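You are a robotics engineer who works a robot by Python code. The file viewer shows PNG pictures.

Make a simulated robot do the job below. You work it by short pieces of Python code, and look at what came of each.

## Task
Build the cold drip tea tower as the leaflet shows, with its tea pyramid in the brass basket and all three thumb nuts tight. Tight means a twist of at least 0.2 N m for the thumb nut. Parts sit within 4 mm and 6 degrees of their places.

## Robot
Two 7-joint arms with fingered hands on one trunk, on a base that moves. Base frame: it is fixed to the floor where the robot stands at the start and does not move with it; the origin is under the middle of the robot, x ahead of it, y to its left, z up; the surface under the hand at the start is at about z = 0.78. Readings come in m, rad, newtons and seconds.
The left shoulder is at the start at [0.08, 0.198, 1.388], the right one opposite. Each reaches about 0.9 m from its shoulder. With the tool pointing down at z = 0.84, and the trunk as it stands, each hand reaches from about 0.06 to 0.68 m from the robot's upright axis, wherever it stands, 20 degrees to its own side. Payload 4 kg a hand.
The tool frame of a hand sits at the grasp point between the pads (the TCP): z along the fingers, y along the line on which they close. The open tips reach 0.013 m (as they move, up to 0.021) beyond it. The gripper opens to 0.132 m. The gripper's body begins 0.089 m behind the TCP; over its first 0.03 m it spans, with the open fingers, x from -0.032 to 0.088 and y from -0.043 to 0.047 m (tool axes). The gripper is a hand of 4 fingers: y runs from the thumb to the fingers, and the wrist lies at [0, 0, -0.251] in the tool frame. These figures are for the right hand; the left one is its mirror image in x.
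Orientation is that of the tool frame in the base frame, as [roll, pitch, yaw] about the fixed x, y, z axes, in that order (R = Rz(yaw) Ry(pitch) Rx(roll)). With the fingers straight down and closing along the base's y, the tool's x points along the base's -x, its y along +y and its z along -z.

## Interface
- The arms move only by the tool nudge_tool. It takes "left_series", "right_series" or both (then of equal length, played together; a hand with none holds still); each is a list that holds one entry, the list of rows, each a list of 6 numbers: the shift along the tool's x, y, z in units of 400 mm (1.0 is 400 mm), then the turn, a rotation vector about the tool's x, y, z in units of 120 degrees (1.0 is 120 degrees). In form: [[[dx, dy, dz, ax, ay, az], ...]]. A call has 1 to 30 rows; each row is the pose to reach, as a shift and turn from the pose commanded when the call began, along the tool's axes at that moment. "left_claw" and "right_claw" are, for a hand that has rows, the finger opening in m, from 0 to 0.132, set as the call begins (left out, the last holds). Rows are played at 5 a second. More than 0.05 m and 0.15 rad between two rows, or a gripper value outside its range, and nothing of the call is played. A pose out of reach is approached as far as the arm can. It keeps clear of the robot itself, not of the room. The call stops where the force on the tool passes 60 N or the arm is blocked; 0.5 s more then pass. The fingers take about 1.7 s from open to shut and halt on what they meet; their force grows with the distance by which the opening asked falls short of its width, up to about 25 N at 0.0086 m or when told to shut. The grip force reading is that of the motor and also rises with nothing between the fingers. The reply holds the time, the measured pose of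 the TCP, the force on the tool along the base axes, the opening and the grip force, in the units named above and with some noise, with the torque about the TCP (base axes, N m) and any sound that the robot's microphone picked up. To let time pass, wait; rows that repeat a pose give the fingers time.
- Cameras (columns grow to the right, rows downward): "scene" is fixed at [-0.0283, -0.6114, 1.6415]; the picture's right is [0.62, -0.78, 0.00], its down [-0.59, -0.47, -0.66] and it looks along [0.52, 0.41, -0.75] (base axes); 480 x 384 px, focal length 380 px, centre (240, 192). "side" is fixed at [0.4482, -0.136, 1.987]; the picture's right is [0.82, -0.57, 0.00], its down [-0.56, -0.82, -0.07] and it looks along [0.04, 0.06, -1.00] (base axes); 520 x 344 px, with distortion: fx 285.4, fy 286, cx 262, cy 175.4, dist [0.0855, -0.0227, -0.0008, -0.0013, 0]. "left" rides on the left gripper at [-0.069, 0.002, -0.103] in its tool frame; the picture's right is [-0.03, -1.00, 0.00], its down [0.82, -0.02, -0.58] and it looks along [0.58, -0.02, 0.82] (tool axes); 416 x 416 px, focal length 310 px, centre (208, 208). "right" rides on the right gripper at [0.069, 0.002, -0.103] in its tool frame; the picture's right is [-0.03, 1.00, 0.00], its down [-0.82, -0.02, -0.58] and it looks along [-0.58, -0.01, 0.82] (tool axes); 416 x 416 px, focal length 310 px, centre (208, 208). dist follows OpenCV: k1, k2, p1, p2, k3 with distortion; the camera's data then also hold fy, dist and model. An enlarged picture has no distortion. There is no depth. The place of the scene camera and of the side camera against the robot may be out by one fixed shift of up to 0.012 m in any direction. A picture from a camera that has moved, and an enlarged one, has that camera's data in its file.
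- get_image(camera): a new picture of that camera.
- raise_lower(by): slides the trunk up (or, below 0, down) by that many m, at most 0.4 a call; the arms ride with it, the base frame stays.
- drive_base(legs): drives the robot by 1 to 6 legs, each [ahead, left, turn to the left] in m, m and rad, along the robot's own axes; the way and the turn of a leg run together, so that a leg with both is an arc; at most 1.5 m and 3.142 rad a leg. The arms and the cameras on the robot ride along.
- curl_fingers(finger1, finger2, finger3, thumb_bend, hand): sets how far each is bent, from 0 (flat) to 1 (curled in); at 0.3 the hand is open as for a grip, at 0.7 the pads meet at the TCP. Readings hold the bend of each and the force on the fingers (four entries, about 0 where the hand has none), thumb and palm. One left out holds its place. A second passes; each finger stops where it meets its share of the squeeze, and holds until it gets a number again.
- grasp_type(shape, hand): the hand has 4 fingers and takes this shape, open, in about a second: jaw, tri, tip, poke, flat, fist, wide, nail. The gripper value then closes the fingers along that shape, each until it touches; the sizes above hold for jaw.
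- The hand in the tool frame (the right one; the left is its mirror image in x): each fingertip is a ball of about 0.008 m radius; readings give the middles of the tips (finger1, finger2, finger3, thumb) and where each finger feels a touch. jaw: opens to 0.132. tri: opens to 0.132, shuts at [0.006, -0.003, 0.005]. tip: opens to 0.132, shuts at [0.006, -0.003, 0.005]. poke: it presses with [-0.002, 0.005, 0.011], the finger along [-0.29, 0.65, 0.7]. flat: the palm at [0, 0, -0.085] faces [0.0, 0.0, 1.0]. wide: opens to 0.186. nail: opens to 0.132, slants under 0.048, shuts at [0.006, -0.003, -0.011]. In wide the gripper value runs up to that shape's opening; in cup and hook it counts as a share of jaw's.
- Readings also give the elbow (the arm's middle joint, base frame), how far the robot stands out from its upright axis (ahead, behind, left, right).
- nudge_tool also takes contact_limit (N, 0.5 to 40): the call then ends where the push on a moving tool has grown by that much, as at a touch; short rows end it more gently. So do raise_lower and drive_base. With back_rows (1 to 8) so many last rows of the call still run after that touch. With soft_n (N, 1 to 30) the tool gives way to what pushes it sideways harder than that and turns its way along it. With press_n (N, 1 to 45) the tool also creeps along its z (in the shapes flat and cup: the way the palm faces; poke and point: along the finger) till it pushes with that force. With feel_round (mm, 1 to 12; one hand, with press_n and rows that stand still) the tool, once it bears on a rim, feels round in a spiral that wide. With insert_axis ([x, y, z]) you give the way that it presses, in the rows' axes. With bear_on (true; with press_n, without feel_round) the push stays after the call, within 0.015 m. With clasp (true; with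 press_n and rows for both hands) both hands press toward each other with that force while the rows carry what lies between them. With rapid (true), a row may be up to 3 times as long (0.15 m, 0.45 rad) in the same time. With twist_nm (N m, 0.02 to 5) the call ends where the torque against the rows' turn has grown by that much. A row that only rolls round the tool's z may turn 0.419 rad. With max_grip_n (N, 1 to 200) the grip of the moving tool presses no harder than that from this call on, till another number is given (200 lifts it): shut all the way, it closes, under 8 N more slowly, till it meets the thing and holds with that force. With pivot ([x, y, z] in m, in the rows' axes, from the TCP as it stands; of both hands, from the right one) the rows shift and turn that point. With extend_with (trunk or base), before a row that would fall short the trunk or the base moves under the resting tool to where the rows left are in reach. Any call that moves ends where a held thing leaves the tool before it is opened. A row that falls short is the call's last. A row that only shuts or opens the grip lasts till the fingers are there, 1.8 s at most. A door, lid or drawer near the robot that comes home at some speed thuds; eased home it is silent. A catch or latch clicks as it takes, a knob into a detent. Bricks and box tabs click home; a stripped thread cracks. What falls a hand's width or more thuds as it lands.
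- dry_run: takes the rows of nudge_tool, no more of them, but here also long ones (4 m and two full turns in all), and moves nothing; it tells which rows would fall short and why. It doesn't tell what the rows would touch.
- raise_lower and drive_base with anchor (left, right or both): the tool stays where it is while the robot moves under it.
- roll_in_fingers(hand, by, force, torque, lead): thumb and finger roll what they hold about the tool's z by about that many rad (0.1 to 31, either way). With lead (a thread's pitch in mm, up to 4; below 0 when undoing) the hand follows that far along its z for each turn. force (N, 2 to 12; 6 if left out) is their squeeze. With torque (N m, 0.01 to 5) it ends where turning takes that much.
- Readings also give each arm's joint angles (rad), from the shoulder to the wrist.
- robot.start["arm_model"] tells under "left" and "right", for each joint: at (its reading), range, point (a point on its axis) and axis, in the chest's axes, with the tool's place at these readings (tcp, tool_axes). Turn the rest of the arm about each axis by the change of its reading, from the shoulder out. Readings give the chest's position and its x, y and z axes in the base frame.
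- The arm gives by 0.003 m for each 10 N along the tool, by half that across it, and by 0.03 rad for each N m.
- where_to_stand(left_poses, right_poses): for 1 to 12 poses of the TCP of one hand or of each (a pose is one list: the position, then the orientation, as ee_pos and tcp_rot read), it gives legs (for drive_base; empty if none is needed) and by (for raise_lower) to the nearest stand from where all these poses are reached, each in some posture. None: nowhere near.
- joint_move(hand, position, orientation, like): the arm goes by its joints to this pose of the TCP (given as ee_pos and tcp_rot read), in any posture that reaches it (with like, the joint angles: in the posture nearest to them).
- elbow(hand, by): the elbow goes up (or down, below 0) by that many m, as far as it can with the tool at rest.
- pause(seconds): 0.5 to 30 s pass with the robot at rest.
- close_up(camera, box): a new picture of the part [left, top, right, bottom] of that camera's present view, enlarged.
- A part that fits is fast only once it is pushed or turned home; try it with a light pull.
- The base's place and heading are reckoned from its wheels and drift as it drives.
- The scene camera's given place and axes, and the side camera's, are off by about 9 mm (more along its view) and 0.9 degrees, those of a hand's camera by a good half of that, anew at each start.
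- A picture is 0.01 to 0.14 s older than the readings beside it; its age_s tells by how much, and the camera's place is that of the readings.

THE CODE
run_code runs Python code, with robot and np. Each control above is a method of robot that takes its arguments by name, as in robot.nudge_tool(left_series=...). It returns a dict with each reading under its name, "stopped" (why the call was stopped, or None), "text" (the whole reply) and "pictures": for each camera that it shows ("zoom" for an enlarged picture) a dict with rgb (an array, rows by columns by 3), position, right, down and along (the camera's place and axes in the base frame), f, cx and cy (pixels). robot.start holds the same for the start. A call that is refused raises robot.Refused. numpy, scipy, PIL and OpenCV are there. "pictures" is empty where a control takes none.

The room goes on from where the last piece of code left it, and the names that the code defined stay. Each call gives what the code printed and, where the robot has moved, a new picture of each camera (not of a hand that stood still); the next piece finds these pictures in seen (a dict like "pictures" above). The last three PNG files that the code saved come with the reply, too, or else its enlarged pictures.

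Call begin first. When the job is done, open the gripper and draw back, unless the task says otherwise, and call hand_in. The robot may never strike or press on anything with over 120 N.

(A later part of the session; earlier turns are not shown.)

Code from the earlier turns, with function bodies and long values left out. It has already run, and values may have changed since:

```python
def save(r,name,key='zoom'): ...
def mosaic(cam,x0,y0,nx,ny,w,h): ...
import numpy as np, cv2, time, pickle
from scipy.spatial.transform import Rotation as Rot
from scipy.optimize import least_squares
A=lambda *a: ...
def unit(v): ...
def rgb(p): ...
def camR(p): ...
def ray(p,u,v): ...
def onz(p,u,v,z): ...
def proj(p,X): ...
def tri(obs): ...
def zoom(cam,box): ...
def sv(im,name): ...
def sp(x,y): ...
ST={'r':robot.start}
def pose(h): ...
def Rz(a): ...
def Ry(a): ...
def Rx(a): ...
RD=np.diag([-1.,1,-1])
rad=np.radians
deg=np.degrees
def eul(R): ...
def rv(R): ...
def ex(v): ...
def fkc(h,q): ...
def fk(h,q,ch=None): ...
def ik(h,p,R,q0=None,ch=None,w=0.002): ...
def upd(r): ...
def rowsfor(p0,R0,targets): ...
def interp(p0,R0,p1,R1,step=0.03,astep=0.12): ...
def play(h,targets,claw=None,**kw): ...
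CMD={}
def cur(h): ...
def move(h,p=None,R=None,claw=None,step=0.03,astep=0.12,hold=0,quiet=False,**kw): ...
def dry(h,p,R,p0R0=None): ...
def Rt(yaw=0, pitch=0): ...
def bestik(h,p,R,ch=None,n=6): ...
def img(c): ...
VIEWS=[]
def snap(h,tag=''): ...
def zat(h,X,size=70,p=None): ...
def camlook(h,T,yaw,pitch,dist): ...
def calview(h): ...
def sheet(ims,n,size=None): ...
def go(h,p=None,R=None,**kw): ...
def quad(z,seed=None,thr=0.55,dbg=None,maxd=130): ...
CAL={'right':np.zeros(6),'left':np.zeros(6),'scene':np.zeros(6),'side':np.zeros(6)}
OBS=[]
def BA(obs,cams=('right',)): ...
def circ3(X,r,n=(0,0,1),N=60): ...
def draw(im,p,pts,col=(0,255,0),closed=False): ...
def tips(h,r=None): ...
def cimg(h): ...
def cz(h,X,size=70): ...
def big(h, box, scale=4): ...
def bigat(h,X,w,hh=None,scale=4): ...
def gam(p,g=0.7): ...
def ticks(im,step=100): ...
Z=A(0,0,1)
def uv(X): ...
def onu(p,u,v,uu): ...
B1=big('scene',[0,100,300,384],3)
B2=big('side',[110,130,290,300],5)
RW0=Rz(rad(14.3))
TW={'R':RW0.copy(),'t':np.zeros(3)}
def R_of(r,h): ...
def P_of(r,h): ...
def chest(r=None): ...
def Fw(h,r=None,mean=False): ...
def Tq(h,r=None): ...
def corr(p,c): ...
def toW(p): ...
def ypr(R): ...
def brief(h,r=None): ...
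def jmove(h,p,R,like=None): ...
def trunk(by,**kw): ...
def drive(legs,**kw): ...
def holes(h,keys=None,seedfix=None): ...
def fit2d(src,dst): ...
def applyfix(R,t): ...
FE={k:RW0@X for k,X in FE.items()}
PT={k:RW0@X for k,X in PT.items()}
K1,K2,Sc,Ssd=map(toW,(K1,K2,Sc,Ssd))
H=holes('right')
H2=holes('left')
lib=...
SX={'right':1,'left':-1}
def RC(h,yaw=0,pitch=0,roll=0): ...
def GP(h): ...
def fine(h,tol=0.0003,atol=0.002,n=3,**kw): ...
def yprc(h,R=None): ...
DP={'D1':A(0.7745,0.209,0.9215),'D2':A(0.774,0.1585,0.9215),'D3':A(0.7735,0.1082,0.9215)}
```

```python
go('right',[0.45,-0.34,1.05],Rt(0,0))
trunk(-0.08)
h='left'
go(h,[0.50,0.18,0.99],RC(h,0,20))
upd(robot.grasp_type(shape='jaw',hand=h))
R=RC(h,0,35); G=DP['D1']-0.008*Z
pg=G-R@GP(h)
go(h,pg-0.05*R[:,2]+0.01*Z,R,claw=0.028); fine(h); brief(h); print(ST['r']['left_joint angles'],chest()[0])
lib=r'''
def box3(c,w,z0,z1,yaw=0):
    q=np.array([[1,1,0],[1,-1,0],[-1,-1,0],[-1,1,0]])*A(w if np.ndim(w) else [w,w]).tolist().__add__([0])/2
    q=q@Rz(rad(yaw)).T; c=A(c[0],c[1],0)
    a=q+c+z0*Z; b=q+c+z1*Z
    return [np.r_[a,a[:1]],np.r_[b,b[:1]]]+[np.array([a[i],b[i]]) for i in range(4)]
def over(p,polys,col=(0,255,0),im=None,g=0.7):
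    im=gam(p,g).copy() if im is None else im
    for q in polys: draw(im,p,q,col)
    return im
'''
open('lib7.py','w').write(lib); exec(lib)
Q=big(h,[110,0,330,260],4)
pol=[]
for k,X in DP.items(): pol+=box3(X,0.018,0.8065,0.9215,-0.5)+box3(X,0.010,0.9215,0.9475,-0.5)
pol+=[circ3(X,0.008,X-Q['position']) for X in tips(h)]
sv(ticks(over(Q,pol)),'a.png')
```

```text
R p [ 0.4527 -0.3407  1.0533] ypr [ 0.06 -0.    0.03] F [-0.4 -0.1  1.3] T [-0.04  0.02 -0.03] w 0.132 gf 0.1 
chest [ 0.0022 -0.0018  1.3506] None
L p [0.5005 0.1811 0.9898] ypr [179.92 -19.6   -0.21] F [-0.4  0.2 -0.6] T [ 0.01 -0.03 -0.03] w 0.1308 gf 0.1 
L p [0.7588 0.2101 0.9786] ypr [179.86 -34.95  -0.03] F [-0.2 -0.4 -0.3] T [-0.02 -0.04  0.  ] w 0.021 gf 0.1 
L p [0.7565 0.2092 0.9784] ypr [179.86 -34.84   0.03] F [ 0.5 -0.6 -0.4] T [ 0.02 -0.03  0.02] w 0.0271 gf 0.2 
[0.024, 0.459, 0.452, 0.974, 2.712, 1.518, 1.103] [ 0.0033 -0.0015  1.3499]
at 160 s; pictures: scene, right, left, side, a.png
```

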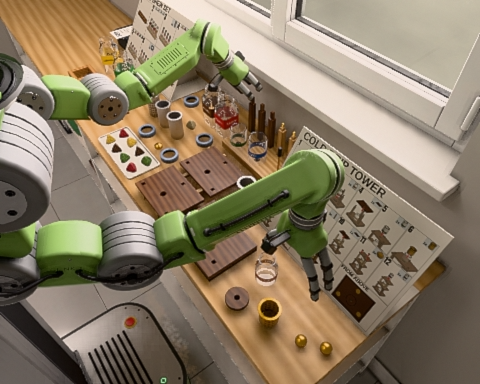

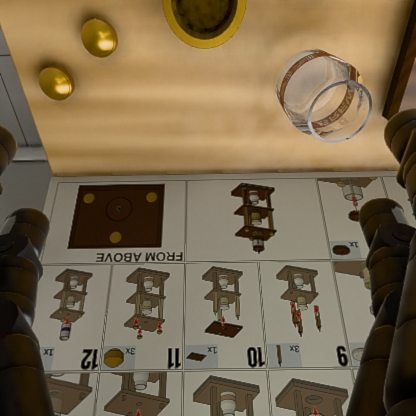

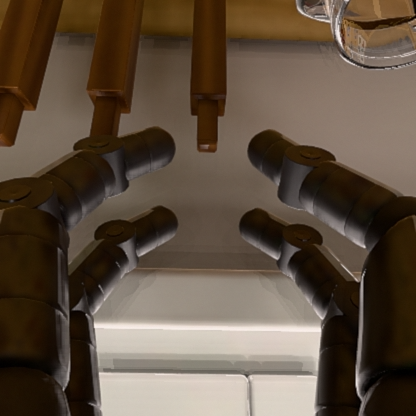

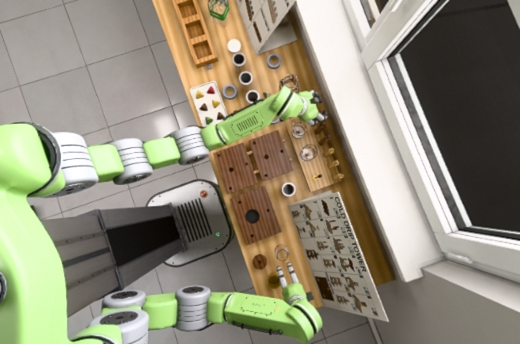

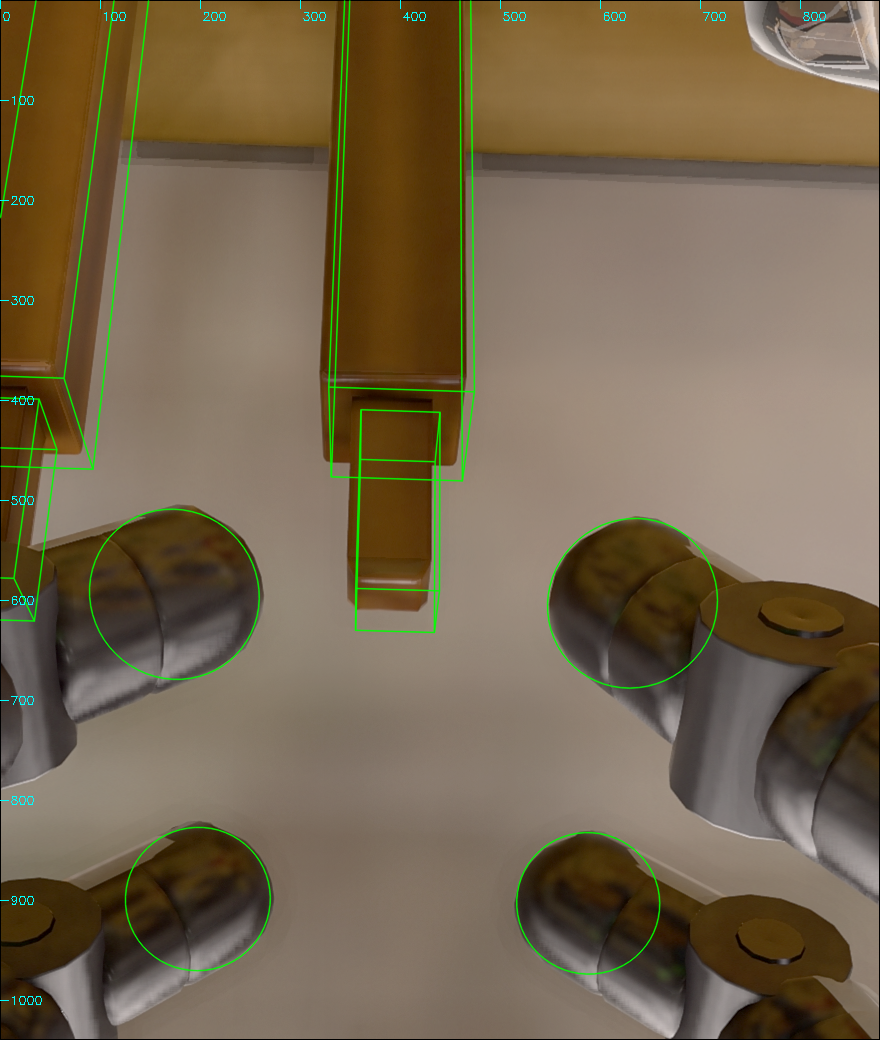

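```python
Q1=Q
go(h,pg-0.018*R[:,2]+A(0,-0.001,0),R,step=0.01,contact_limit=3); fine(h); brief(h)
Q2=big(h,[110,0,330,260],4)
pol=[]
for k,X in DP.items(): X=X+A(0,-0.001,0); pol+=box3(X,0.018,0.8065,0.9195,-0.5)+box3(X,0.010,0.9195,0.9455,-0.5)
pol+=[circ3(X,0.008,X-Q2['position']) for X in tips(h)]
sv(ticks(over(Q2,pol)),'a.png')
```

```text
L p [0.7739 0.2086 0.9419] ypr [179.86 -34.84   0.03] F [-0.1  0.2  0.3] T [ 0.02 -0.03 -0.01] w 0.0271 gf 0.1 
L p [0.7758 0.2096 0.9413] ypr [-179.74  -35.24   -0.09] F [ 0.8  0.  -0.2] T [-0.    0.01 -0.02] w 0.0271 gf 0.1
at 164 s; pictures: scene, left, side, a.png
```

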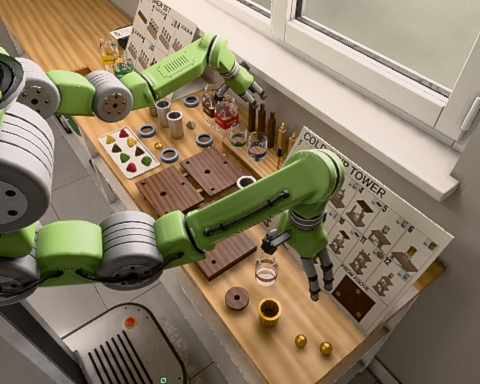

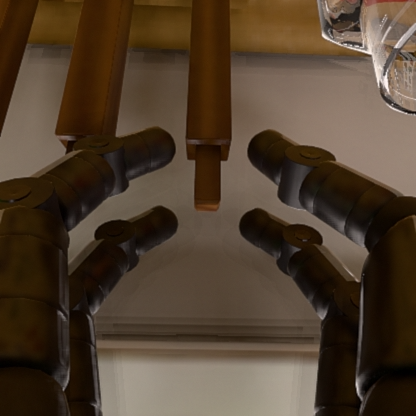

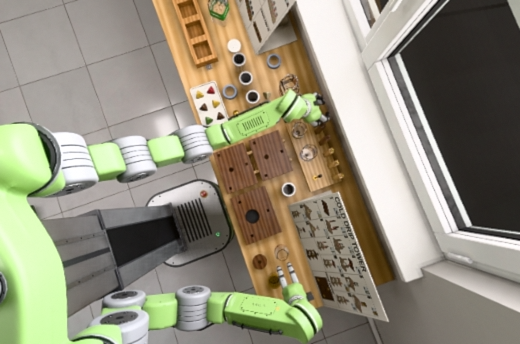

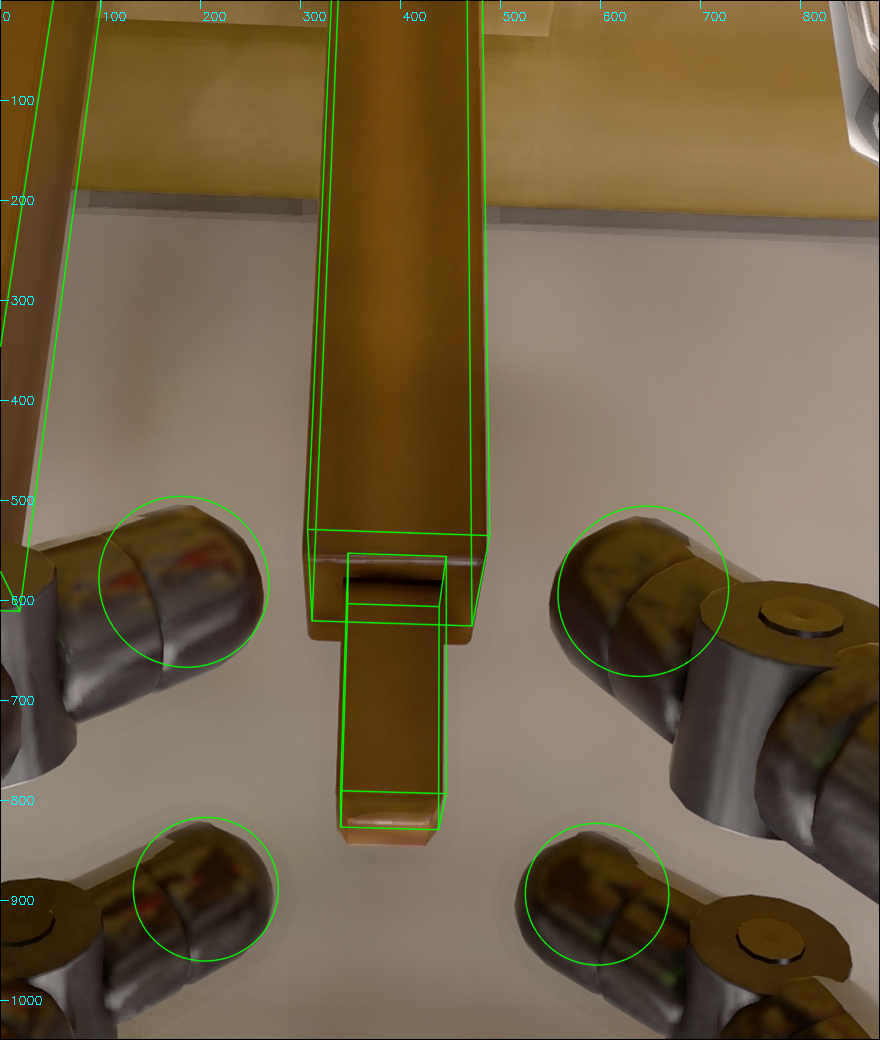

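```python
print(cur(h)[0])
for i in range(5):
    r=upd(robot.pause(seconds=0.5)); p=img(h); print(P_of(r,h),ypr(R_of(r,h)),p['position'],p['along'],r['left_joint angles'],chest()[0])
for a,b in [((321,378),(303,555)),((465,380),(486,560)),((389,592),(387,831))]:
    print(tri([(Q1,*a),(Q2,*b)]))
```

```text
[0.7761 0.208  0.9427]
[0.7756 0.2093 0.9415] [-179.74  -35.24   -0.09] [0.6913 0.0369 0.9869] [ 0.9179 -0.2115 -0.3359] [0.021, 0.553, 0.333, 0.864, 2.773, 1.34, 1.175] [ 0.0035 -0.0016  1.3499]
[0.7756 0.2093 0.9415] [-179.74  -35.24   -0.09] [0.6913 0.0369 0.9868] [ 0.9179 -0.2116 -0.336 ] [0.021, 0.553, 0.333, 0.864, 2.773, 1.34, 1.175] [ 0.0034 -0.0015  1.3499]
[0.7756 0.2093 0.9415] [-179.74  -35.24   -0.09] [0.6913 0.0369 0.9869] [ 0.9179 -0.2116 -0.336 ] [0.021, 0.553, 0.333, 0.864, 2.773, 1.34, 1.175] [ 0.0034 -0.0015  1.3499]
[0.7756 0.2093 0.9415] [-179.74  -35.24   -0.09] [0.6913 0.0369 0.9869] [ 0.9178 -0.2116 -0.336 ] [0.021, 0.553, 0.333, 0.864, 2.773, 1.34, 1.175] [ 0.0034 -0.0015  1.3499]
[0.7756 0.2093 0.9415] [-179.74  -35.24   -0.09] [0.6913 0.0369 0.9869] [ 0.9179 -0.2116 -0.336 ] [0.021, 0.553, 0.333, 0.864, 2.773, 1.34, 1.175] [ 0.0034 -0.0015  1.3499]
(array([0.7546, 0.1996, 0.9293]), [0.0002, 0.0002])
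(array([0.7543, 0.2157, 0.9294]), [0.0003, 0.0003])
(array([0.7632, 0.2077, 0.9517]), [0.0003, 0.0003])
at 167 s; pictures: scene, side
```

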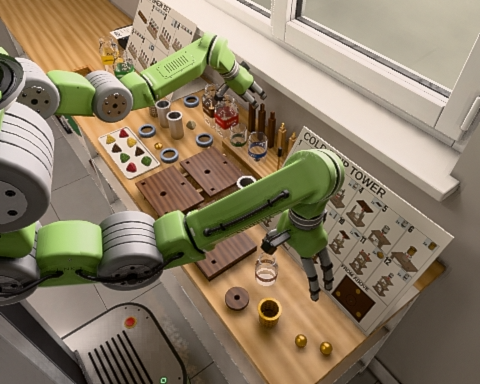

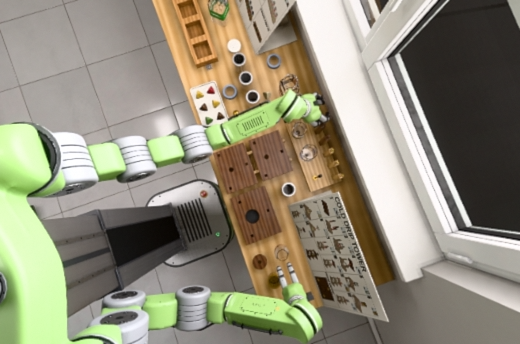

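```python
for v in VIEWS[::2]:
    p=v['pic']; print(v['h'],v['R'].T@(p['position']-v['p']),v['R'].T@p['along'],v['R'].T@p['right'])
r=ST['r']; p=img(h); R_=Rot.from_euler('xyz',r['left_tcp_rot']).as_matrix(); print(R_.T@(p['position']-A(r['left_ee_pos'])),R_.T@p['along'],R_.T@p['right'])
print(r['left_fingertips'])
```

```text
right [ 0.069   0.0035 -0.1041] [-0.5782 -0.015   0.8158] [-0.0243  0.9997  0.001 ]
right [ 0.0703  0.0028 -0.1038] [-0.5788 -0.0148  0.8154] [-0.0234  0.9997  0.0016]
right [ 0.0689  0.0017 -0.104 ] [-0.5794 -0.0126  0.8149] [-0.0244  0.9997 -0.0019]
right [ 0.0697  0.0013 -0.1052] [-0.5762 -0.0126  0.8171] [-0.0259  0.9996 -0.003 ]
right [ 0.0685  0.0037 -0.1048] [-0.5754 -0.0181  0.8177] [-0.027   0.9997  0.0031]
right [ 0.0679  0.0021 -0.1034] [-0.5784 -0.0165  0.8156] [-0.0255  0.9997  0.002 ]
right [ 0.0695  0.0029 -0.1038] [-0.5781 -0.0153  0.8157] [-0.026   0.9997  0.0004]
left [-0.0689  0.002  -0.104 ] [ 0.5783 -0.0139  0.8157] [-0.0249 -0.9997  0.0007]
left [-0.0681  0.0029 -0.1031] [ 0.5789 -0.0139  0.8153] [-0.0241 -0.9997  0.0001]
left [-0.0704  0.0023 -0.1038] [ 0.5779 -0.0155  0.816 ] [-0.0271 -0.9996  0.0001]
left [-0.0697  0.003  -0.1033] [ 0.5778 -0.0144  0.8161] [-0.0245 -0.9997 -0.0003]
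left [-0.0681  0.0024 -0.1027] [ 0.5801 -0.0149  0.8143] [-0.0273 -0.9996  0.0011]
left [-0.0692  0.002  -0.1029] [ 0.5751 -0.0163  0.8178] [-0.0274 -0.9996 -0.0006]
left [-0.0717  0.0017 -0.1031] [ 0.5794 -0.0129  0.8149] [-0.025  -0.9997  0.0021]
left [-0.0702  0.0012 -0.104 ] [ 0.5774 -0.0137  0.8163] [-0.0251 -0.9997  0.001 ]
right [ 0.0693  0.0021 -0.106 ] [-0.5773 -0.0145  0.8163] [-0.0266  0.9997 -0.001 ]
right [ 0.07    0.002  -0.1018] [-0.5777 -0.0136  0.8161] [-0.0255  0.9997 -0.0015]
right [ 0.0695  0.0028 -0.1047] [-0.5763 -0.0135  0.817 ] [-0.0264  0.9996 -0.0023]
right [ 0.0697  0.0022 -0.1021] [-0.5771 -0.0159  0.8164] [-0.026   0.9997  0.001 ]
right [ 0.0707  0.0038 -0.1021] [-0.5788 -0.0156  0.8154] [-0.0256  0.9996  0.0009]
[-0.0679  0.0031 -0.1035] [ 0.5754 -0.0161  0.8179] [-0.0256 -0.9996 -0.0016]
[[-0.018, 0.0219, 0.0052], [0.0181, 0.0218, 0.0043], [0.0184, -0.022, 0.0054], [-0.0184, -0.0218, 0.0049]]
at 167 s; pictures: none, as the robot has not moved
```

```python
HE={}
for hh in ['right','left']:
    vs=[v for v in VIEWS if v['h']==hh]
    t=np.mean([v['R'].T@(v['pic']['position']-v['p']) for v in vs],0); M=np.mean([v['R'].T@camR(v['pic']) for v in vs],0); U_,_,Vt=np.linalg.svd(M); HE[hh]=(t,U_@Vt)
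FE0={k:RW0.T@X for k,X in FE.items()}
def BA2(obs,h,alpha):
    ks=sorted({o[2] for o in obs if sum(oo[2]==o[2] for oo in obs)>=2}); obs=[o for o in obs if o[2] in ks]
    pre=[]
    for _,i,k,z,c,Q in obs:
        v=VIEWS[i]; pe=v['p']+v['R']@HE[h][0]; Re=v['R']@HE[h][1]; U_,_,Vt=np.linalg.svd(camR(z)); Rc=U_@Vt
        pre.append((pe+alpha*(z['position']-pe),ex(alpha*rv(Rc@Re.T))@Re,ks.index(k),A((c[0]-z['cx'])/z['f'],(c[1]-z['cy'])/z['f'])))
    def f(x):
        X=x[6:].reshape(-1,3); dR=ex(x[3:6]); res=[]
        for p,R,j,c in pre:
            y=(X[j]-p-R@x[:3])@(R@dR); res.append((y[:2]/y[2]-c)*y[2]*1000)
        return np.r_[np.concatenate(res),x[:6]*5]
    s=least_squares(f,np.r_[CAL[h],np.concatenate([FE0[k] for k in ks])],loss='soft_l1',f_scale=0.3,x_scale=0.001)
    res=f(s.x)[:-6].reshape(-1,2); return s.x[:6],dict(zip(ks,s.x[6:].reshape(-1,3))),res,obs
for hh in ['right','left']:
    for al in [0,0.5,1]:
        c,X,res,ob=BA2([o for o in OBS if o[0]==hh and o[1]!=36],hh,al); print(hh,al,c,np.sqrt((res**2).mean()).round(3),np.median(abs(res)).round(3),RW0@X['bFL'],RW0@X['s2B'])
```

```text
right 0 [ 0.0026  0.0026  0.0111  0.0026 -0.0014  0.0079] 0.48 0.237 [ 0.3718 -0.0026  0.8072] [0.6067 0.1332 0.8079]
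right 0.5 [ 0.0027  0.0029  0.0097  0.0015 -0.0006  0.008 ] 0.428 0.264 [ 0.3715 -0.0023  0.8087] [0.6067 0.1337 0.8089]
right 1 [ 0.0027  0.0034  0.0079 -0.0001  0.0002  0.007 ] 0.554 0.365 [ 0.3711 -0.0019  0.8104] [0.6067 0.1343 0.8102]
left 0 [ 0.0001  0.0036 -0.0023  0.0055 -0.0025 -0.0064] 0.648 0.389 [ 0.3724 -0.0033  0.81  ] [0.6065 0.1335 0.8112]
left 0.5 [-0.0004  0.0027 -0.0014  0.0047 -0.0006 -0.0057] 0.395 0.216 [ 0.3727 -0.0029  0.8092] [0.6068 0.1337 0.8095]
left 1 [-0.0005  0.0021 -0.0007  0.0049 -0.0003 -0.0032] 0.609 0.309 [ 0.3724 -0.0027  0.8085] [0.6073 0.1336 0.8078]
at 167 s; pictures: none, as the robot has not moved
```

```python
def BA3(obs,h,tipobs,alpha=0.5,wt=1.5):
    ks=sorted({o[2] for o in obs if sum(oo[2]==o[2] for oo in obs)>=2}); obs=[o for o in obs if o[2] in ks]
    pre=[]
    for _,i,k,z,c,Q in obs:
        v=VIEWS[i]; pe=v['p']+v['R']@HE[h][0]; Re=v['R']@HE[h][1]; U_,_,Vt=np.linalg.svd(camR(z)); Rc=U_@Vt
        pre.append((pe+alpha*(z['position']-pe),ex(alpha*rv(Rc@Re.T))@Re,ks.index(k),A((c[0]-z['cx'])/z['f'],(c[1]-z['cy'])/z['f'])))
    def f(x):
        X=x[6:].reshape(-1,3); dR=ex(x[3:6]); res=[]
        for p,R,j,c in pre:
            y=(X[j]-p-R@x[:3])@(R@dR); res.append((y[:2]/y[2]-c)*y[2]*1000)
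        for Xt,c in tipobs:
            y=(A(Xt)-HE[h][0]-HE[h][1]@x[:3])@(HE[h][1]@dR); res.append((y[:2]/y[2]-c)*y[2]*1000*wt)
        return np.r_[np.concatenate(res),x[:6]*5]
    s=least_squares(f,np.r_[CAL[h],np.concatenate([FE0[k] for k in ks])],loss='soft_l1',f_scale=0.5,x_scale=0.001)
    res=f(s.x)[:-6].reshape(-1,2); return s.x[:6],dict(zip(ks,s.x[6:].reshape(-1,3))),res,obs
nrm=lambda z,u,v: A((u-z['cx'])/z['f'],(v-z['cy'])/z['f'])
tl=[((-0.018,0.0219,0.005),nrm(Q1,175,593)),((-0.018,-0.0219,0.005),nrm(Q1,634,603)),((0.018,0.0219,0.005),nrm(Q1,199,896)),((0.018,-0.0219,0.005),nrm(Q1,587,903))]
cL,XL,res,_=BA3([o for o in OBS if o[0]=='left'],'left',tl); print(cL,res[-4:],np.sqrt((res**2).mean()))
cR,XR,res,_=BA3([o for o in OBS if o[0]=='right' and o[1]!=36],'right',[]); print(cR)
CAL['left']=cL; CAL['right']=cR
FE={k:RW0@(XL[k]+XR[k])/2 for k in XL}; print(FE)
lib=r'''
def corr(p,c):
    U_,_,Vt=np.linalg.svd(camR(p)); R=U_@Vt; n=dict(p); k=CAL[c]
    if c in('scene','side'):
        pos=RW0@A(p['position']); R=RW0@R
    else:
        pos=TW['R']@A(p['position'])+TW['t']; R=TW['R']@R
        pm,Rm=pose(c); pe=pm+Rm@HE[c][0]; Re=Rm@HE[c][1]
        if np.linalg.norm(pe-pos)>0.008: print('stale pose?',pe-pos)
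        pos=(pos+pe)/2; R=ex(0.5*rv(R@Re.T))@Re
        n['Rt']=R@HE[c][1].T; n['pt']=pos-n['Rt']@HE[c][0]
    n['position']=pos+R@k[:3]; R=R@ex(k[3:6]); n['right'],n['down'],n['along']=R.T; return n
def intool(p):
    n=dict(p); n['position']=p['Rt'].T@(p['position']-p['pt']); n['right'],n['down'],n['along']=(p['Rt'].T@camR(p)).T; return n
def tipsin(p,h): return p['pt']+A(ST['r'][h+'_fingertips'])@p['Rt'].T
def rel(h,d=(0,0,0),dR=None,**kw):
    p0,R0=cur(h); return move(h,p0+A(d),R0 if dR is None else dR@R0,**kw)
def rest(s=0.5): return upd(robot.pause(seconds=s))
'''
open('lib8.py','w').write(lib); exec(lib)
rel(h,0.018*R[:,2]+A(0,-0.001,0.001),step=0.006,contact_limit=3); rest()
Q=big(h,[110,0,330,260],4)
pol=[]
for k,X in DP.items(): X=X+A(0,-0.001,0); pol+=box3(X,0.018,0.8065,0.9215,-0.5)+box3(X,0.010,0.9215,0.9475,-0.5)
pol+=[circ3(X,0.008,X-Q['position']) for X in tipsin(Q,h)]
print(tipsin(Q,h))
sv(ticks(over(Q,pol)),'a.png')
```

```text
[-0.0002  0.0023 -0.0009  0.004  -0.0009 -0.0055] [[ 0.2605  0.0315]
 [-0.2399  0.5196]
 [ 0.038  -0.9726]
 [ 0.055  -0.4472]] 0.3975400206444328
[ 0.0027  0.0029  0.0097  0.0013 -0.0006  0.0077]
{'bB': array([ 0.4683, -0.0735,  0.8088]), 'bFL': array([ 0.372 , -0.0025,  0.8088]), 'bFR': array([ 0.3732, -0.146 ,  0.8089]), 's1B': array([0.4519, 0.1348, 0.8085]), 's1FL': array([0.3567, 0.2069, 0.8088]), 's1FR': array([0.3557, 0.0635, 0.8089]), 's2B': array([0.6067, 0.1337, 0.8091]), 's2FL': array([0.5114, 0.206 , 0.8088]), 's2FR': array([0.5101, 0.0626, 0.8093])}
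L p [0.7849 0.2082 0.927 ] ypr [-179.79  -35.01   -0.09] F [-0.1  0.2 -0.1] T [-0.    0.02  0.02] w 0.0271 gf 0.1 
[[0.7736 0.186  0.9132]
 [0.8026 0.1862 0.9346]
 [0.8033 0.23   0.934 ]
 [0.7729 0.2297 0.9133]]
at 168 s; pictures: scene, left, side, a.png
```

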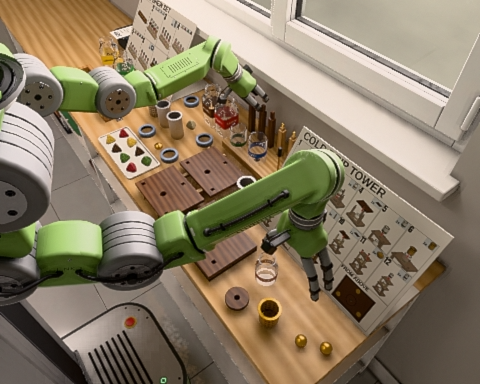

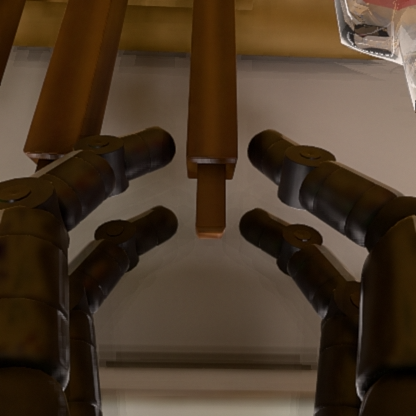

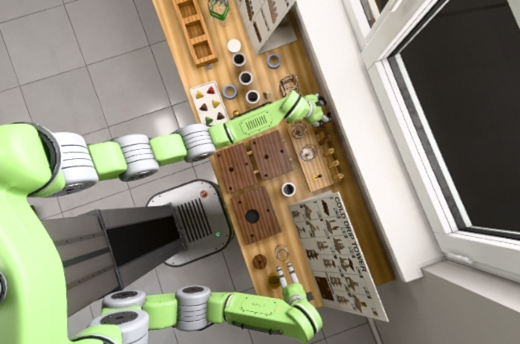

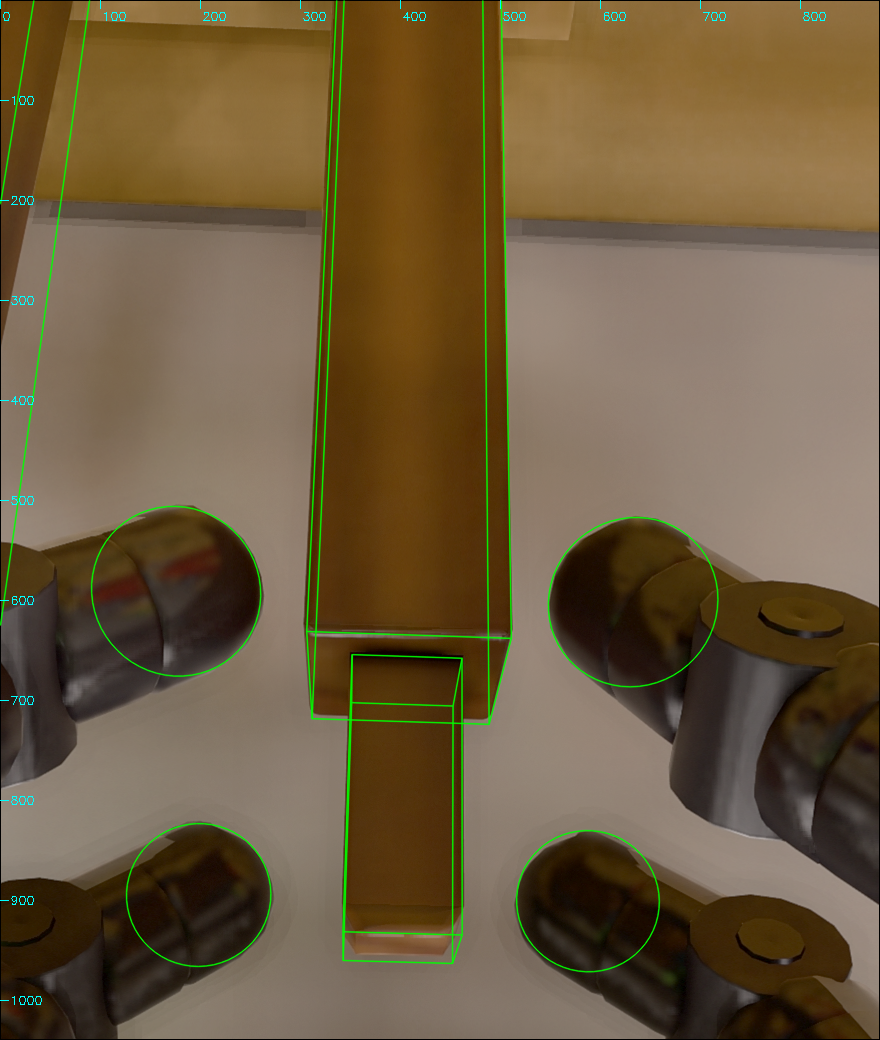

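```python
def fing(h):
    r=ST['r']; print('  ff',r[h+'_finger forces'],'tips',A(r[h+'_fingertips']).round(4).tolist(), {k:r[k] for k in r if h in k and 'touch' in k})
rel(h,[0.001,0,0],quiet=True)
r=move(h,claw=0.006,hold=3); fing(h); print(r['text'])
Qa=big(h,[110,0,330,260],3)
r=rel(h,[0,0,0.01],step=0.004); fing(h)
Qb=big(h,[110,0,330,260],3)
sv(np.hstack([gam(Qa),gam(Qb)]),'a.png')
```

```text
L p [0.7864 0.2062 0.9281] ypr [-179.79  -35.07   -0.09] F [0.2 0.4 0.1] T [0.01 0.03 0.01] w 0.0119 gf 18.0 
  ff [18.0, 0.0, 0.0, 0.1, 18.0, 0.0] tips [[-0.018, 0.015, 0.0053], [0.0183, 0.0057, 0.0007], [0.0182, -0.0052, 0.0017], [-0.0183, -0.0132, 0.0052]] {'left_touch': [[-0.018, 0.0097, 0.0046], None, None, [-0.0175, -0.0073, 0.0056]]}
time_s: 170.5
left_ee_pos: [0.8135, 0.0065, 0.9281]
left_tcp_rot: [-3.14, -0.612, -0.246]
left_ft_force: [0.3, 0.3, 0.1]
left_mean force: [0.11, -0.04, 0.17]
left_ft_torque: [0.02, 0.03, 0.01]
left_grip_width: 0.0119
left_finger_force: 18.0
left_shape: jaw
left_bend: [0.66, 0.72, 0.72, 0.66]
left_finger forces: [18.0, 0.0, 0.0, 0.1, 18.0, 0.0]
left_fingertips: [[-0.018, 0.015, 0.0053], [0.0183, 0.0057, 0.0007], [0.0182, -0.0052, 0.0017], [-0.0183, -0.0132, 0.0052]]
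left_touch: [[-0.018, 0.0097, 0.0046], -, -, [-0.0175, -0.0073, 0.0056]]
left_joint angles: [0.019, 0.627, 0.267, 0.787, 2.801, 1.253, 1.208]
left_elbow: [0.376, 0.1135, 1.1394]
right_ee_pos: [0.3559, -0.4406, 0.9742]
right_tcp_rot: [3.141, 0.0, 2.893]
right_ft_force: [0.4, -0.1, -0.3]
right_mean force: [0.24, -0.08, -0.02]
right_ft_torque: [-0.01, -0.01, -0.01]
right_grip_width: 0.132
right_finger_force: 0.1
right_shape: jaw
right_bend: [0.3, 0.3, 0.3, 0.3]
right_finger forces: [0.0, 0.0, 0.1, 0.0, 0.1, 0.1]
right_fingertips: [[0.018, 0.0741, 0.0065], [-0.018, 0.0737, 0.0066], [-0.0179, -0.0745, 0.0058], [0.0185, -0.0745, 0.0061]]
right_joint angles: [0.365, -0.384, 1.429, 0.922, 2.093, 2.581, 0.157]
right_elbow: [0.1117, -0.267, 1.1438]
left joints allow a turn about the tool's z of: [4.189, -1.745]
trunk travel left (down, up): [-0.757, 0.083]
robot x, y, heading: [0.0002, -0.001, -0.248]
stands out: [0.816, 0.275, 0.275, 0.422]
chest position: [0.0036, -0.0014, 1.3499]
chest axes: [[0.9688, -0.2478, -0.0028], [0.2478, 0.9688, 0.0003], [0.0026, -0.001, 1.0]]
stops so far: 1
L p [0.7871 0.2088 0.9382] ypr [-179.79  -35.07   -0.09] F [-0.4  0.6  0.6] T [0.01 0.01 0.  ] w 0.0115 gf 16.9 
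  ff [16.2, 0.0, 0.0, 0.0, 16.1, 0.0] tips [[-0.018, 0.015, 0.0053], [0.018, 0.0044, 0.0028], [0.018, -0.0049, 0.0016], [-0.0183, -0.0132, 0.0052]] {'left_touch': [[-0.018, 0.01, 0.0048], None, None, [-0.0179, -0.0086, 0.0048]]}
at 171 s; pictures: scene, left, side, a.png
```

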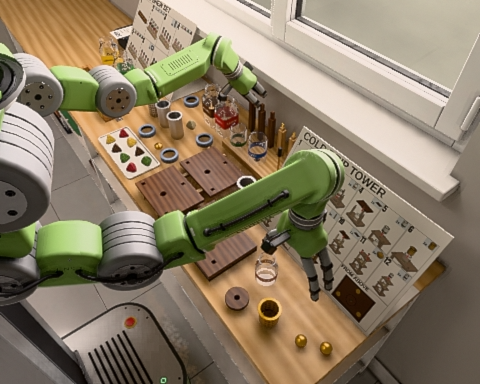

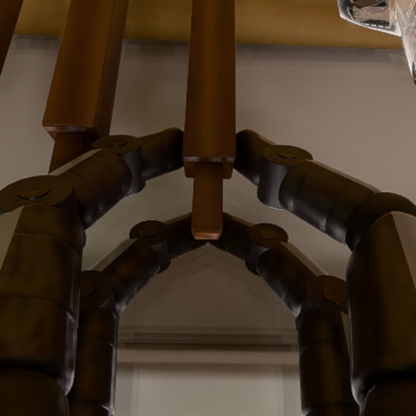

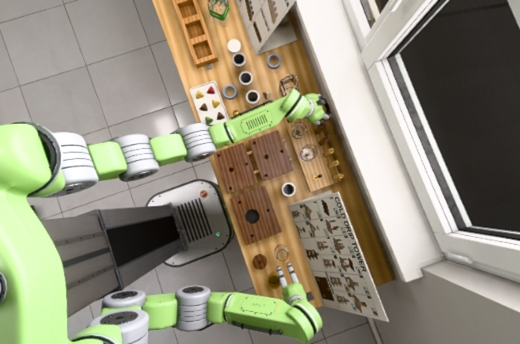

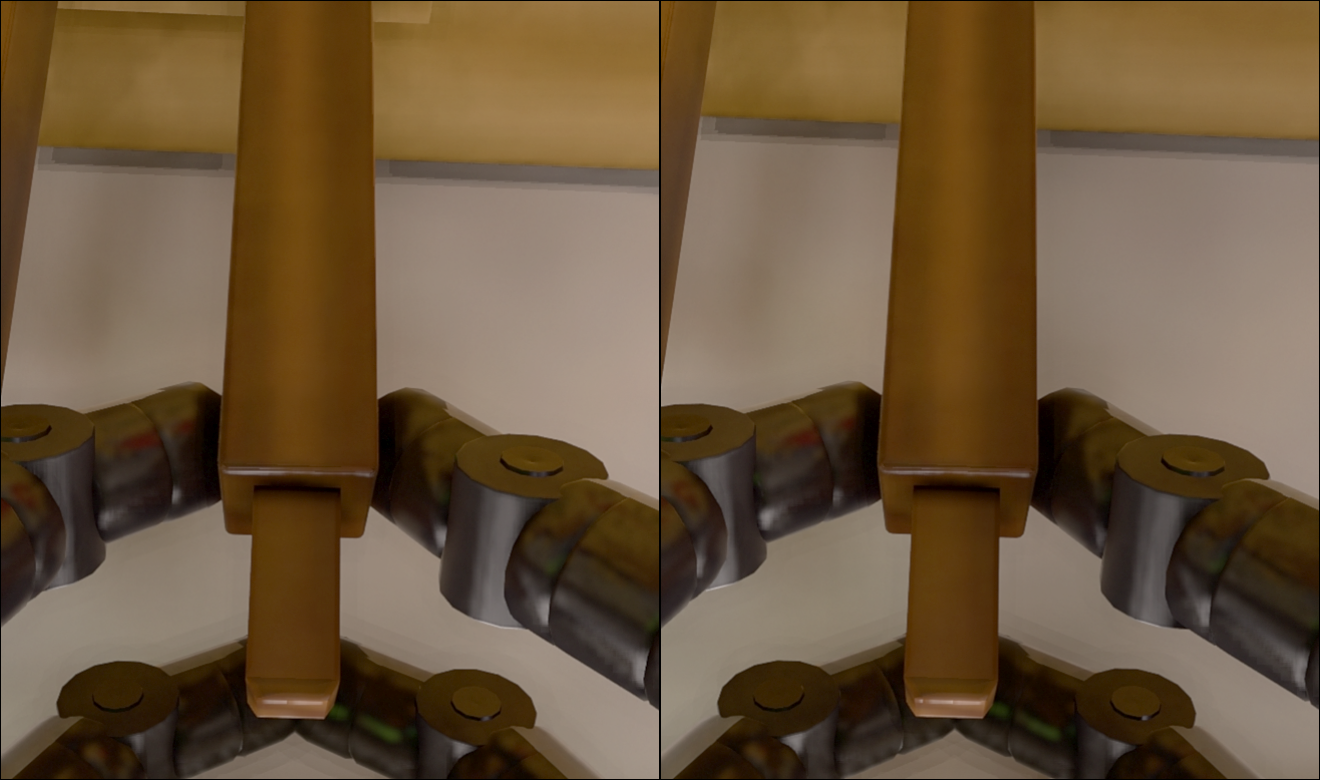

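```python
r=rel(h,[0,0,0.02],step=0.005); 
Qs=bigat('scene',DP['D1']-0.05*Z,70,80,5); sv(gam(Qs),'a.png')
print(dry(h,cur(h)[0]+A(-0.025,0,0.12),R))
```

```text
L p [0.7883 0.2058 0.9583] ypr [-179.79  -35.07   -0.09] F [-0.7 -0.6 -0.4] T [0.03 0.01 0.02] w 0.0115 gf 16.8 
every row is in reach
left fingertips at the last pose, as now bent (base frame): [[0.775, 0.002, 1.064], [0.804, 0.005, 1.087], [0.807, 0.015, 1.087], [0.782, 0.029, 1.064]]
at 173 s; pictures: scene, left, side, a.png
```

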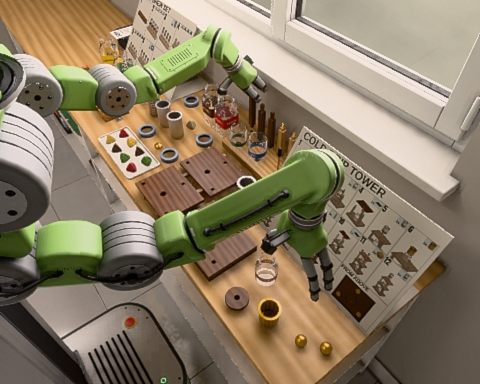

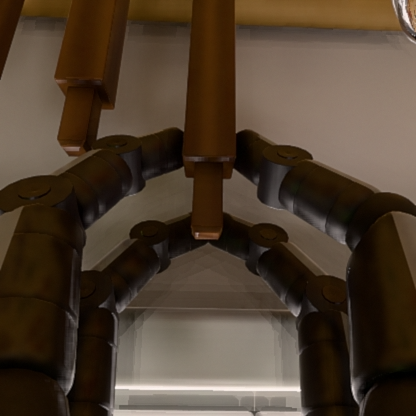

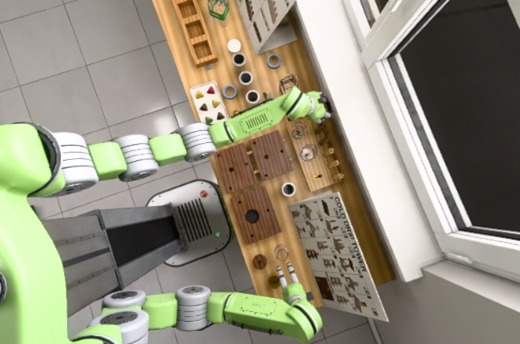

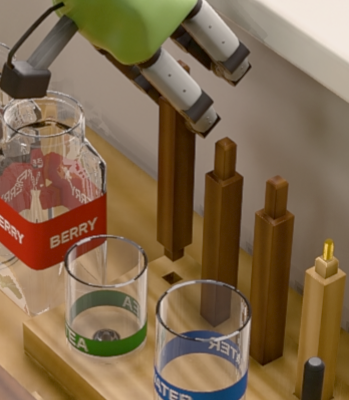

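```python
rel(h,[-0.025,0,0.005],step=0.008,contact_limit=4)
go(h,cur(h)[0]+A(0,0,0.12),step=0.02)
HELD={}
def observe(T,az,el,d,h='right'):
    R=RC(h,az,(90-el)-35.3); c=HE[h][0]; a=HE[h][1][:,2]
    return A(T)-R@(c+a*d),R
pp,Ro=observe(FE['bB'],95,42,0.33); print(pp)
go('right',pp+0.03*Z,Ro); go('right',pp,Ro)
Rp=RC(h,0.9,35)
go(h,A(0.60,0.12,1.08),Rp,step=0.025)
go(h,FE['bB']+0.21*Z-Rp@GP(h),Rp,step=0.025)
go(h,FE['bB']+0.132*Z-Rp@GP(h),Rp,step=0.015); rest(); fing(h)
Qr=bigat('right',FE['bB']+0.02*Z,100,130,6); Qs=bigat('scene',FE['bB']+0.02*Z,80,64,6)
def hs(*ims):
    H=max(i.shape[0] for i in ims); return np.hstack([np.pad(i,((0,H-i.shape[0]),(0,0),(0,0))) for i in ims])
def sq(c,w,yaw=0): return box3(c,w,c[2],c[2],yaw)[0]
sv(hs(ticks(over(Qr,[sq(FE['bB'],0.0113,0.45)])),ticks(over(Qs,[sq(FE['bB'],0.0113,0.45)]))),'a.png')
```

```text
L p [0.7613 0.2067 0.9635] ypr [-179.79  -35.07   -0.09] F [-0.8  0.1 -0.6] T [-0.   -0.02  0.03] w 0.0115 gf 16.7 
L p [0.762  0.207  1.0842] ypr [-179.79  -35.07   -0.09] F [-0.1  0.8  0.3] T [-0.    0.02 -0.02] w 0.0115 gf 16.4 
[ 0.4792 -0.2278  0.9436]
R p [ 0.478  -0.2283  0.9746] ypr [94.78 12.83  0.09] F [ 0.  -0.8 -0.6] T [-0.   -0.02 -0.01] w 0.132 gf 0.1 
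R p [ 0.4791 -0.228   0.9422] ypr [94.72 12.66  0.09] F [ 0.1 -0.3 -0.1] T [ 0.01  0.01 -0.04] w 0.132 gf 0.1 
L p [0.6005 0.1217 1.0799] ypr [-179.16  -34.95    0.03] F [-0.2 -0.6 -0.3] T [-0.02 -0.   -0.02] w 0.0115 gf 16.9 
L p [ 0.4797 -0.0735  1.0317] ypr [-179.16  -34.95    0.03] F [-0.9  0.5  0.2] T [ 0.   -0.02  0.01] w 0.0115 gf 16.7 
L p [ 0.4794 -0.0745  0.9542] ypr [-179.22  -34.95   -0.09] F [-0.7  0.7 -0.9] T [ 0.   -0.01  0.02] w 0.0115 gf 17.2 
  ff [16.0, 0.0, 0.0, 0.0, 16.0, 0.0] tips [[-0.018, 0.015, 0.0053], [0.018, 0.0044, 0.0028], [0.018, -0.0049, 0.0016], [-0.0183, -0.0132, 0.0052]] {'left_touch': [[-0.0176, 0.01, 0.0052], None, None, [-0.0177, -0.0078, 0.0056]]}
at 187 s; pictures: scene, right, left, side, a.png
```

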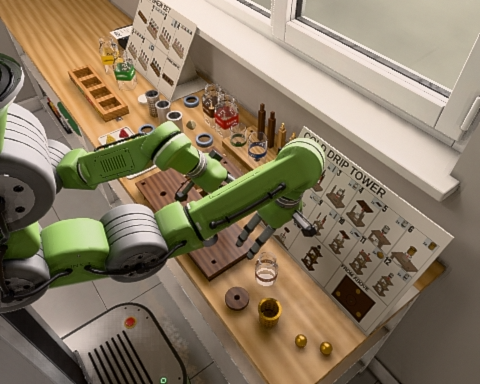

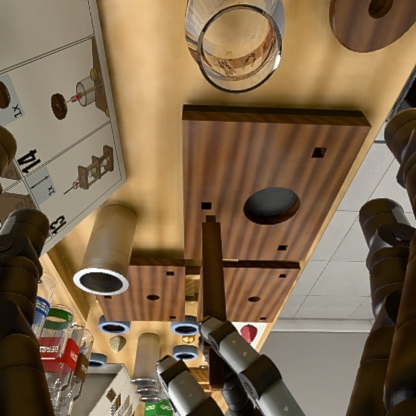

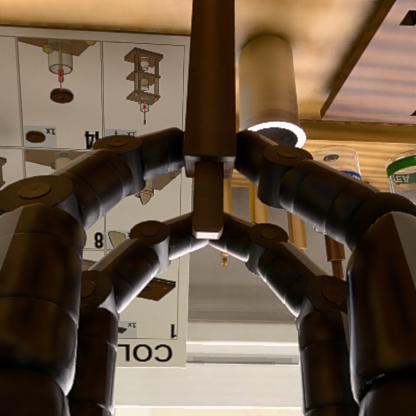

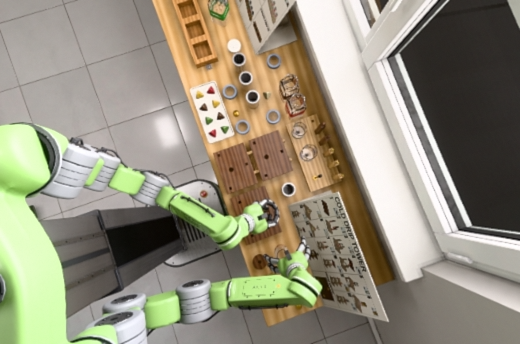

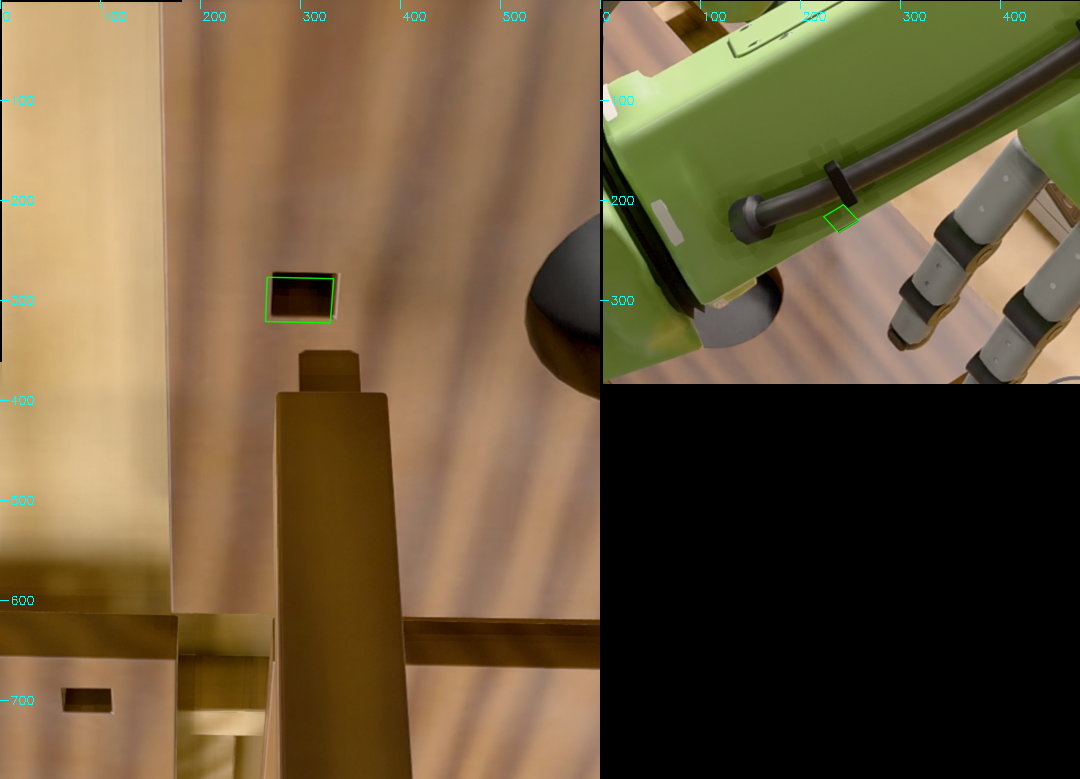

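```python
lib=r'''
def onplane(p,u,v,X,n):
    o,d=ray(p,u,v); n=A(n); return o+d*((A(X)-o)@n)/(d@n)
def anchor(p,px,X):
    # shift camera sideways so that pixel px sees X
    o,d=ray(p,*px); e=(A(X)-o); e=e-d*(e@d); n=dict(p); n['position']=o+e; return n
def edge(p,a,b,w=7,n=25,g=None,pol=0):
    # subpixel line along strongest colour edge near segment a-b (pixels)
    im=cv2.GaussianBlur((rgb(p).astype(np.float32)/255)**0.6,(0,0),0.8) if g is None else g
    a=A(a); b=A(b); d=unit(b-a); nn=A(-d[1],d[0]); s=np.arange(-w,w+.01,.25); ts=np.linspace(0,1,n); P_=a+np.outer(ts,b-a)
    XY=P_[:,None,:]+s[None,:,None]*nn-0.5
    pr=cv2.remap(im,XY[...,0].astype(np.float32),XY[...,1].astype(np.float32),cv2.INTER_LINEAR).reshape(n,len(s),-1)
    D=pr[:,6:]-pr[:,:-6]; G=np.linalg.norm(D,axis=2)
    if pol: G=G*(D.sum(2)*pol>0)
    sm=s[3:-3]; best=None
    for i in range(0,len(sm)):
        for j in range(0,len(sm)):
            idx=np.round(i+(j-i)*ts).astype(int); sc=np.sqrt(G[np.arange(n),idx]).sum()
            if best is None or sc>best[0]: best=(sc,i,j)
    return a+sm[best[1]]*nn,b+sm[best[2]]*nn
'''
open('lib9.py','w').write(lib); exec(lib)
Qa=anchor(Qr,(305,295),FE['bB'])
for px in [(299,351),(359,351)]: print('tenon',onplane(Qa,*px,FE['bB']-A(0,0.005,0),(0,1,0))-FE['bB'])
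for px in [(276,393),(387,394),(279,770),(411,770)]: print('body',onplane(Qa,*px,FE['bB']-A(0,0.009,0),(0,1,0))-FE['bB'])
Ql=big(h,[150,0,270,260],4)
e1=edge(Ql,(172,20),(135,620),10); e2=edge(Ql,(338,20),(342,620),10); print(e1,e2)
Gw=Ql['pt']+Ql['Rt']@GP(h); print('grip',Gw-FE['bB'])
for a,b in zip(e1,e2): print((onplane(Ql,*a,Gw-A(.009,0,0),(1,0,0))+onplane(Ql,*b,Gw-A(.009,0,0),(1,0,0)))/2-FE['bB'], np.linalg.norm(onplane(Ql,*a,Gw-A(.009,0,0),(1,0,0))-onplane(Ql,*b,Gw-A(.009,0,0),(1,0,0))))
im=gam(Ql).copy()
for e in (e1,e2): cv2.line(im,tuple(e[0].astype(int)),tuple(e[1].astype(int)),(0,255,0),1)
sv(im,'a.png')
```

```text
tenon [ 0.0014 -0.005   0.0171]
tenon [-0.0085 -0.005   0.0168]
body [ 0.0053 -0.009   0.0294]
body [-0.0123 -0.009   0.0291]
body [ 0.0048 -0.009   0.0949]
body [-0.013  -0.009   0.0946]
(array([169.2552,  19.8307]), array([131.7562, 619.8   ])) (array([339.    ,  19.9933]), array([345.7499, 619.975 ]))
grip [-0.0007 -0.0003  0.1317]
[-0.0097 -0.0008  0.0657] 0.01830260190962922
[-0.0097 -0.0011  0.139 ] 0.018682849078138997
at 187 s; pictures: a.png
```

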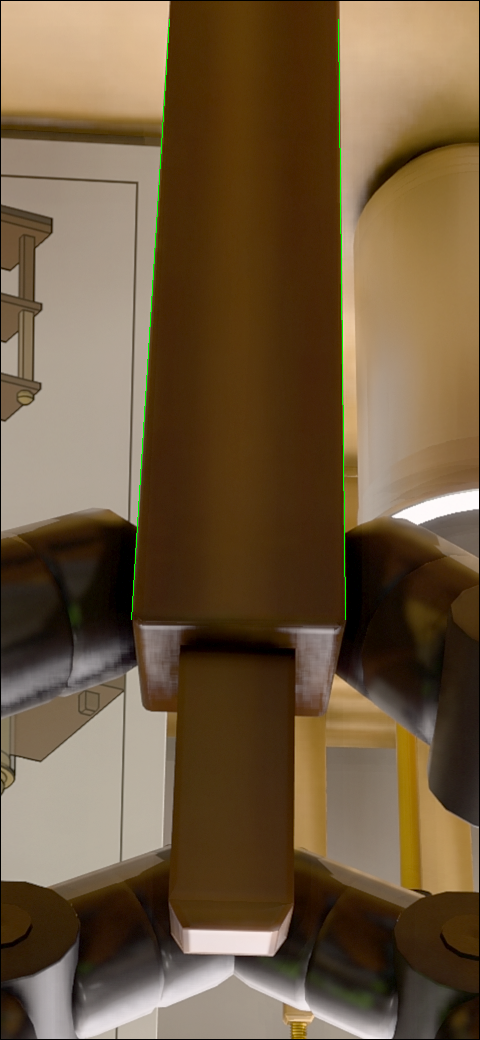

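```python
z0=cur(h)[0].copy()
rel(h,[0,0,-0.007],step=0.004)
r=rel(h,[0,0,-0.016],step=0.0015,contact_limit=1.5); r=rest(1); brief(h); print(Fw(h,mean=True),pose(h)[0]-z0)
Qr=bigat('right',FE['bB']+0.005*Z,70,70,8)
sv(ticks(over(Qr,[sq(FE['bB'],0.0113,0.45)])),'a.png')
```

```text
L p [ 0.4789 -0.0725  0.9486] ypr [-179.16  -34.95    0.03] F [0.4 0.2 0.2] T [ 0.02  0.05 -0.02] w 0.0115 gf 16.7 
L p [ 0.4786 -0.0739  0.9408] ypr [-179.22  -34.84    0.03] F [-0.8 -0.4  0.3] T [0.01 0.01 0.01] w 0.0115 gf 16.6 STOP stopped in row 7 (left hand): the force on the tool changed by as much as was asked; the commanded pose now lies on the row's line, as far along as the tool got
L p [ 0.4785 -0.0739  0.9409] ypr [-179.22  -34.89   -0.03] F [0.6 0.7 0.2] T [ 0.02 -0.01  0.05] w 0.0115 gf 17.1 
[-0.0541  0.172  -0.29  ] [-0.0016 -0.0006 -0.0143]
at 191 s; pictures: scene, left, side, a.png
```

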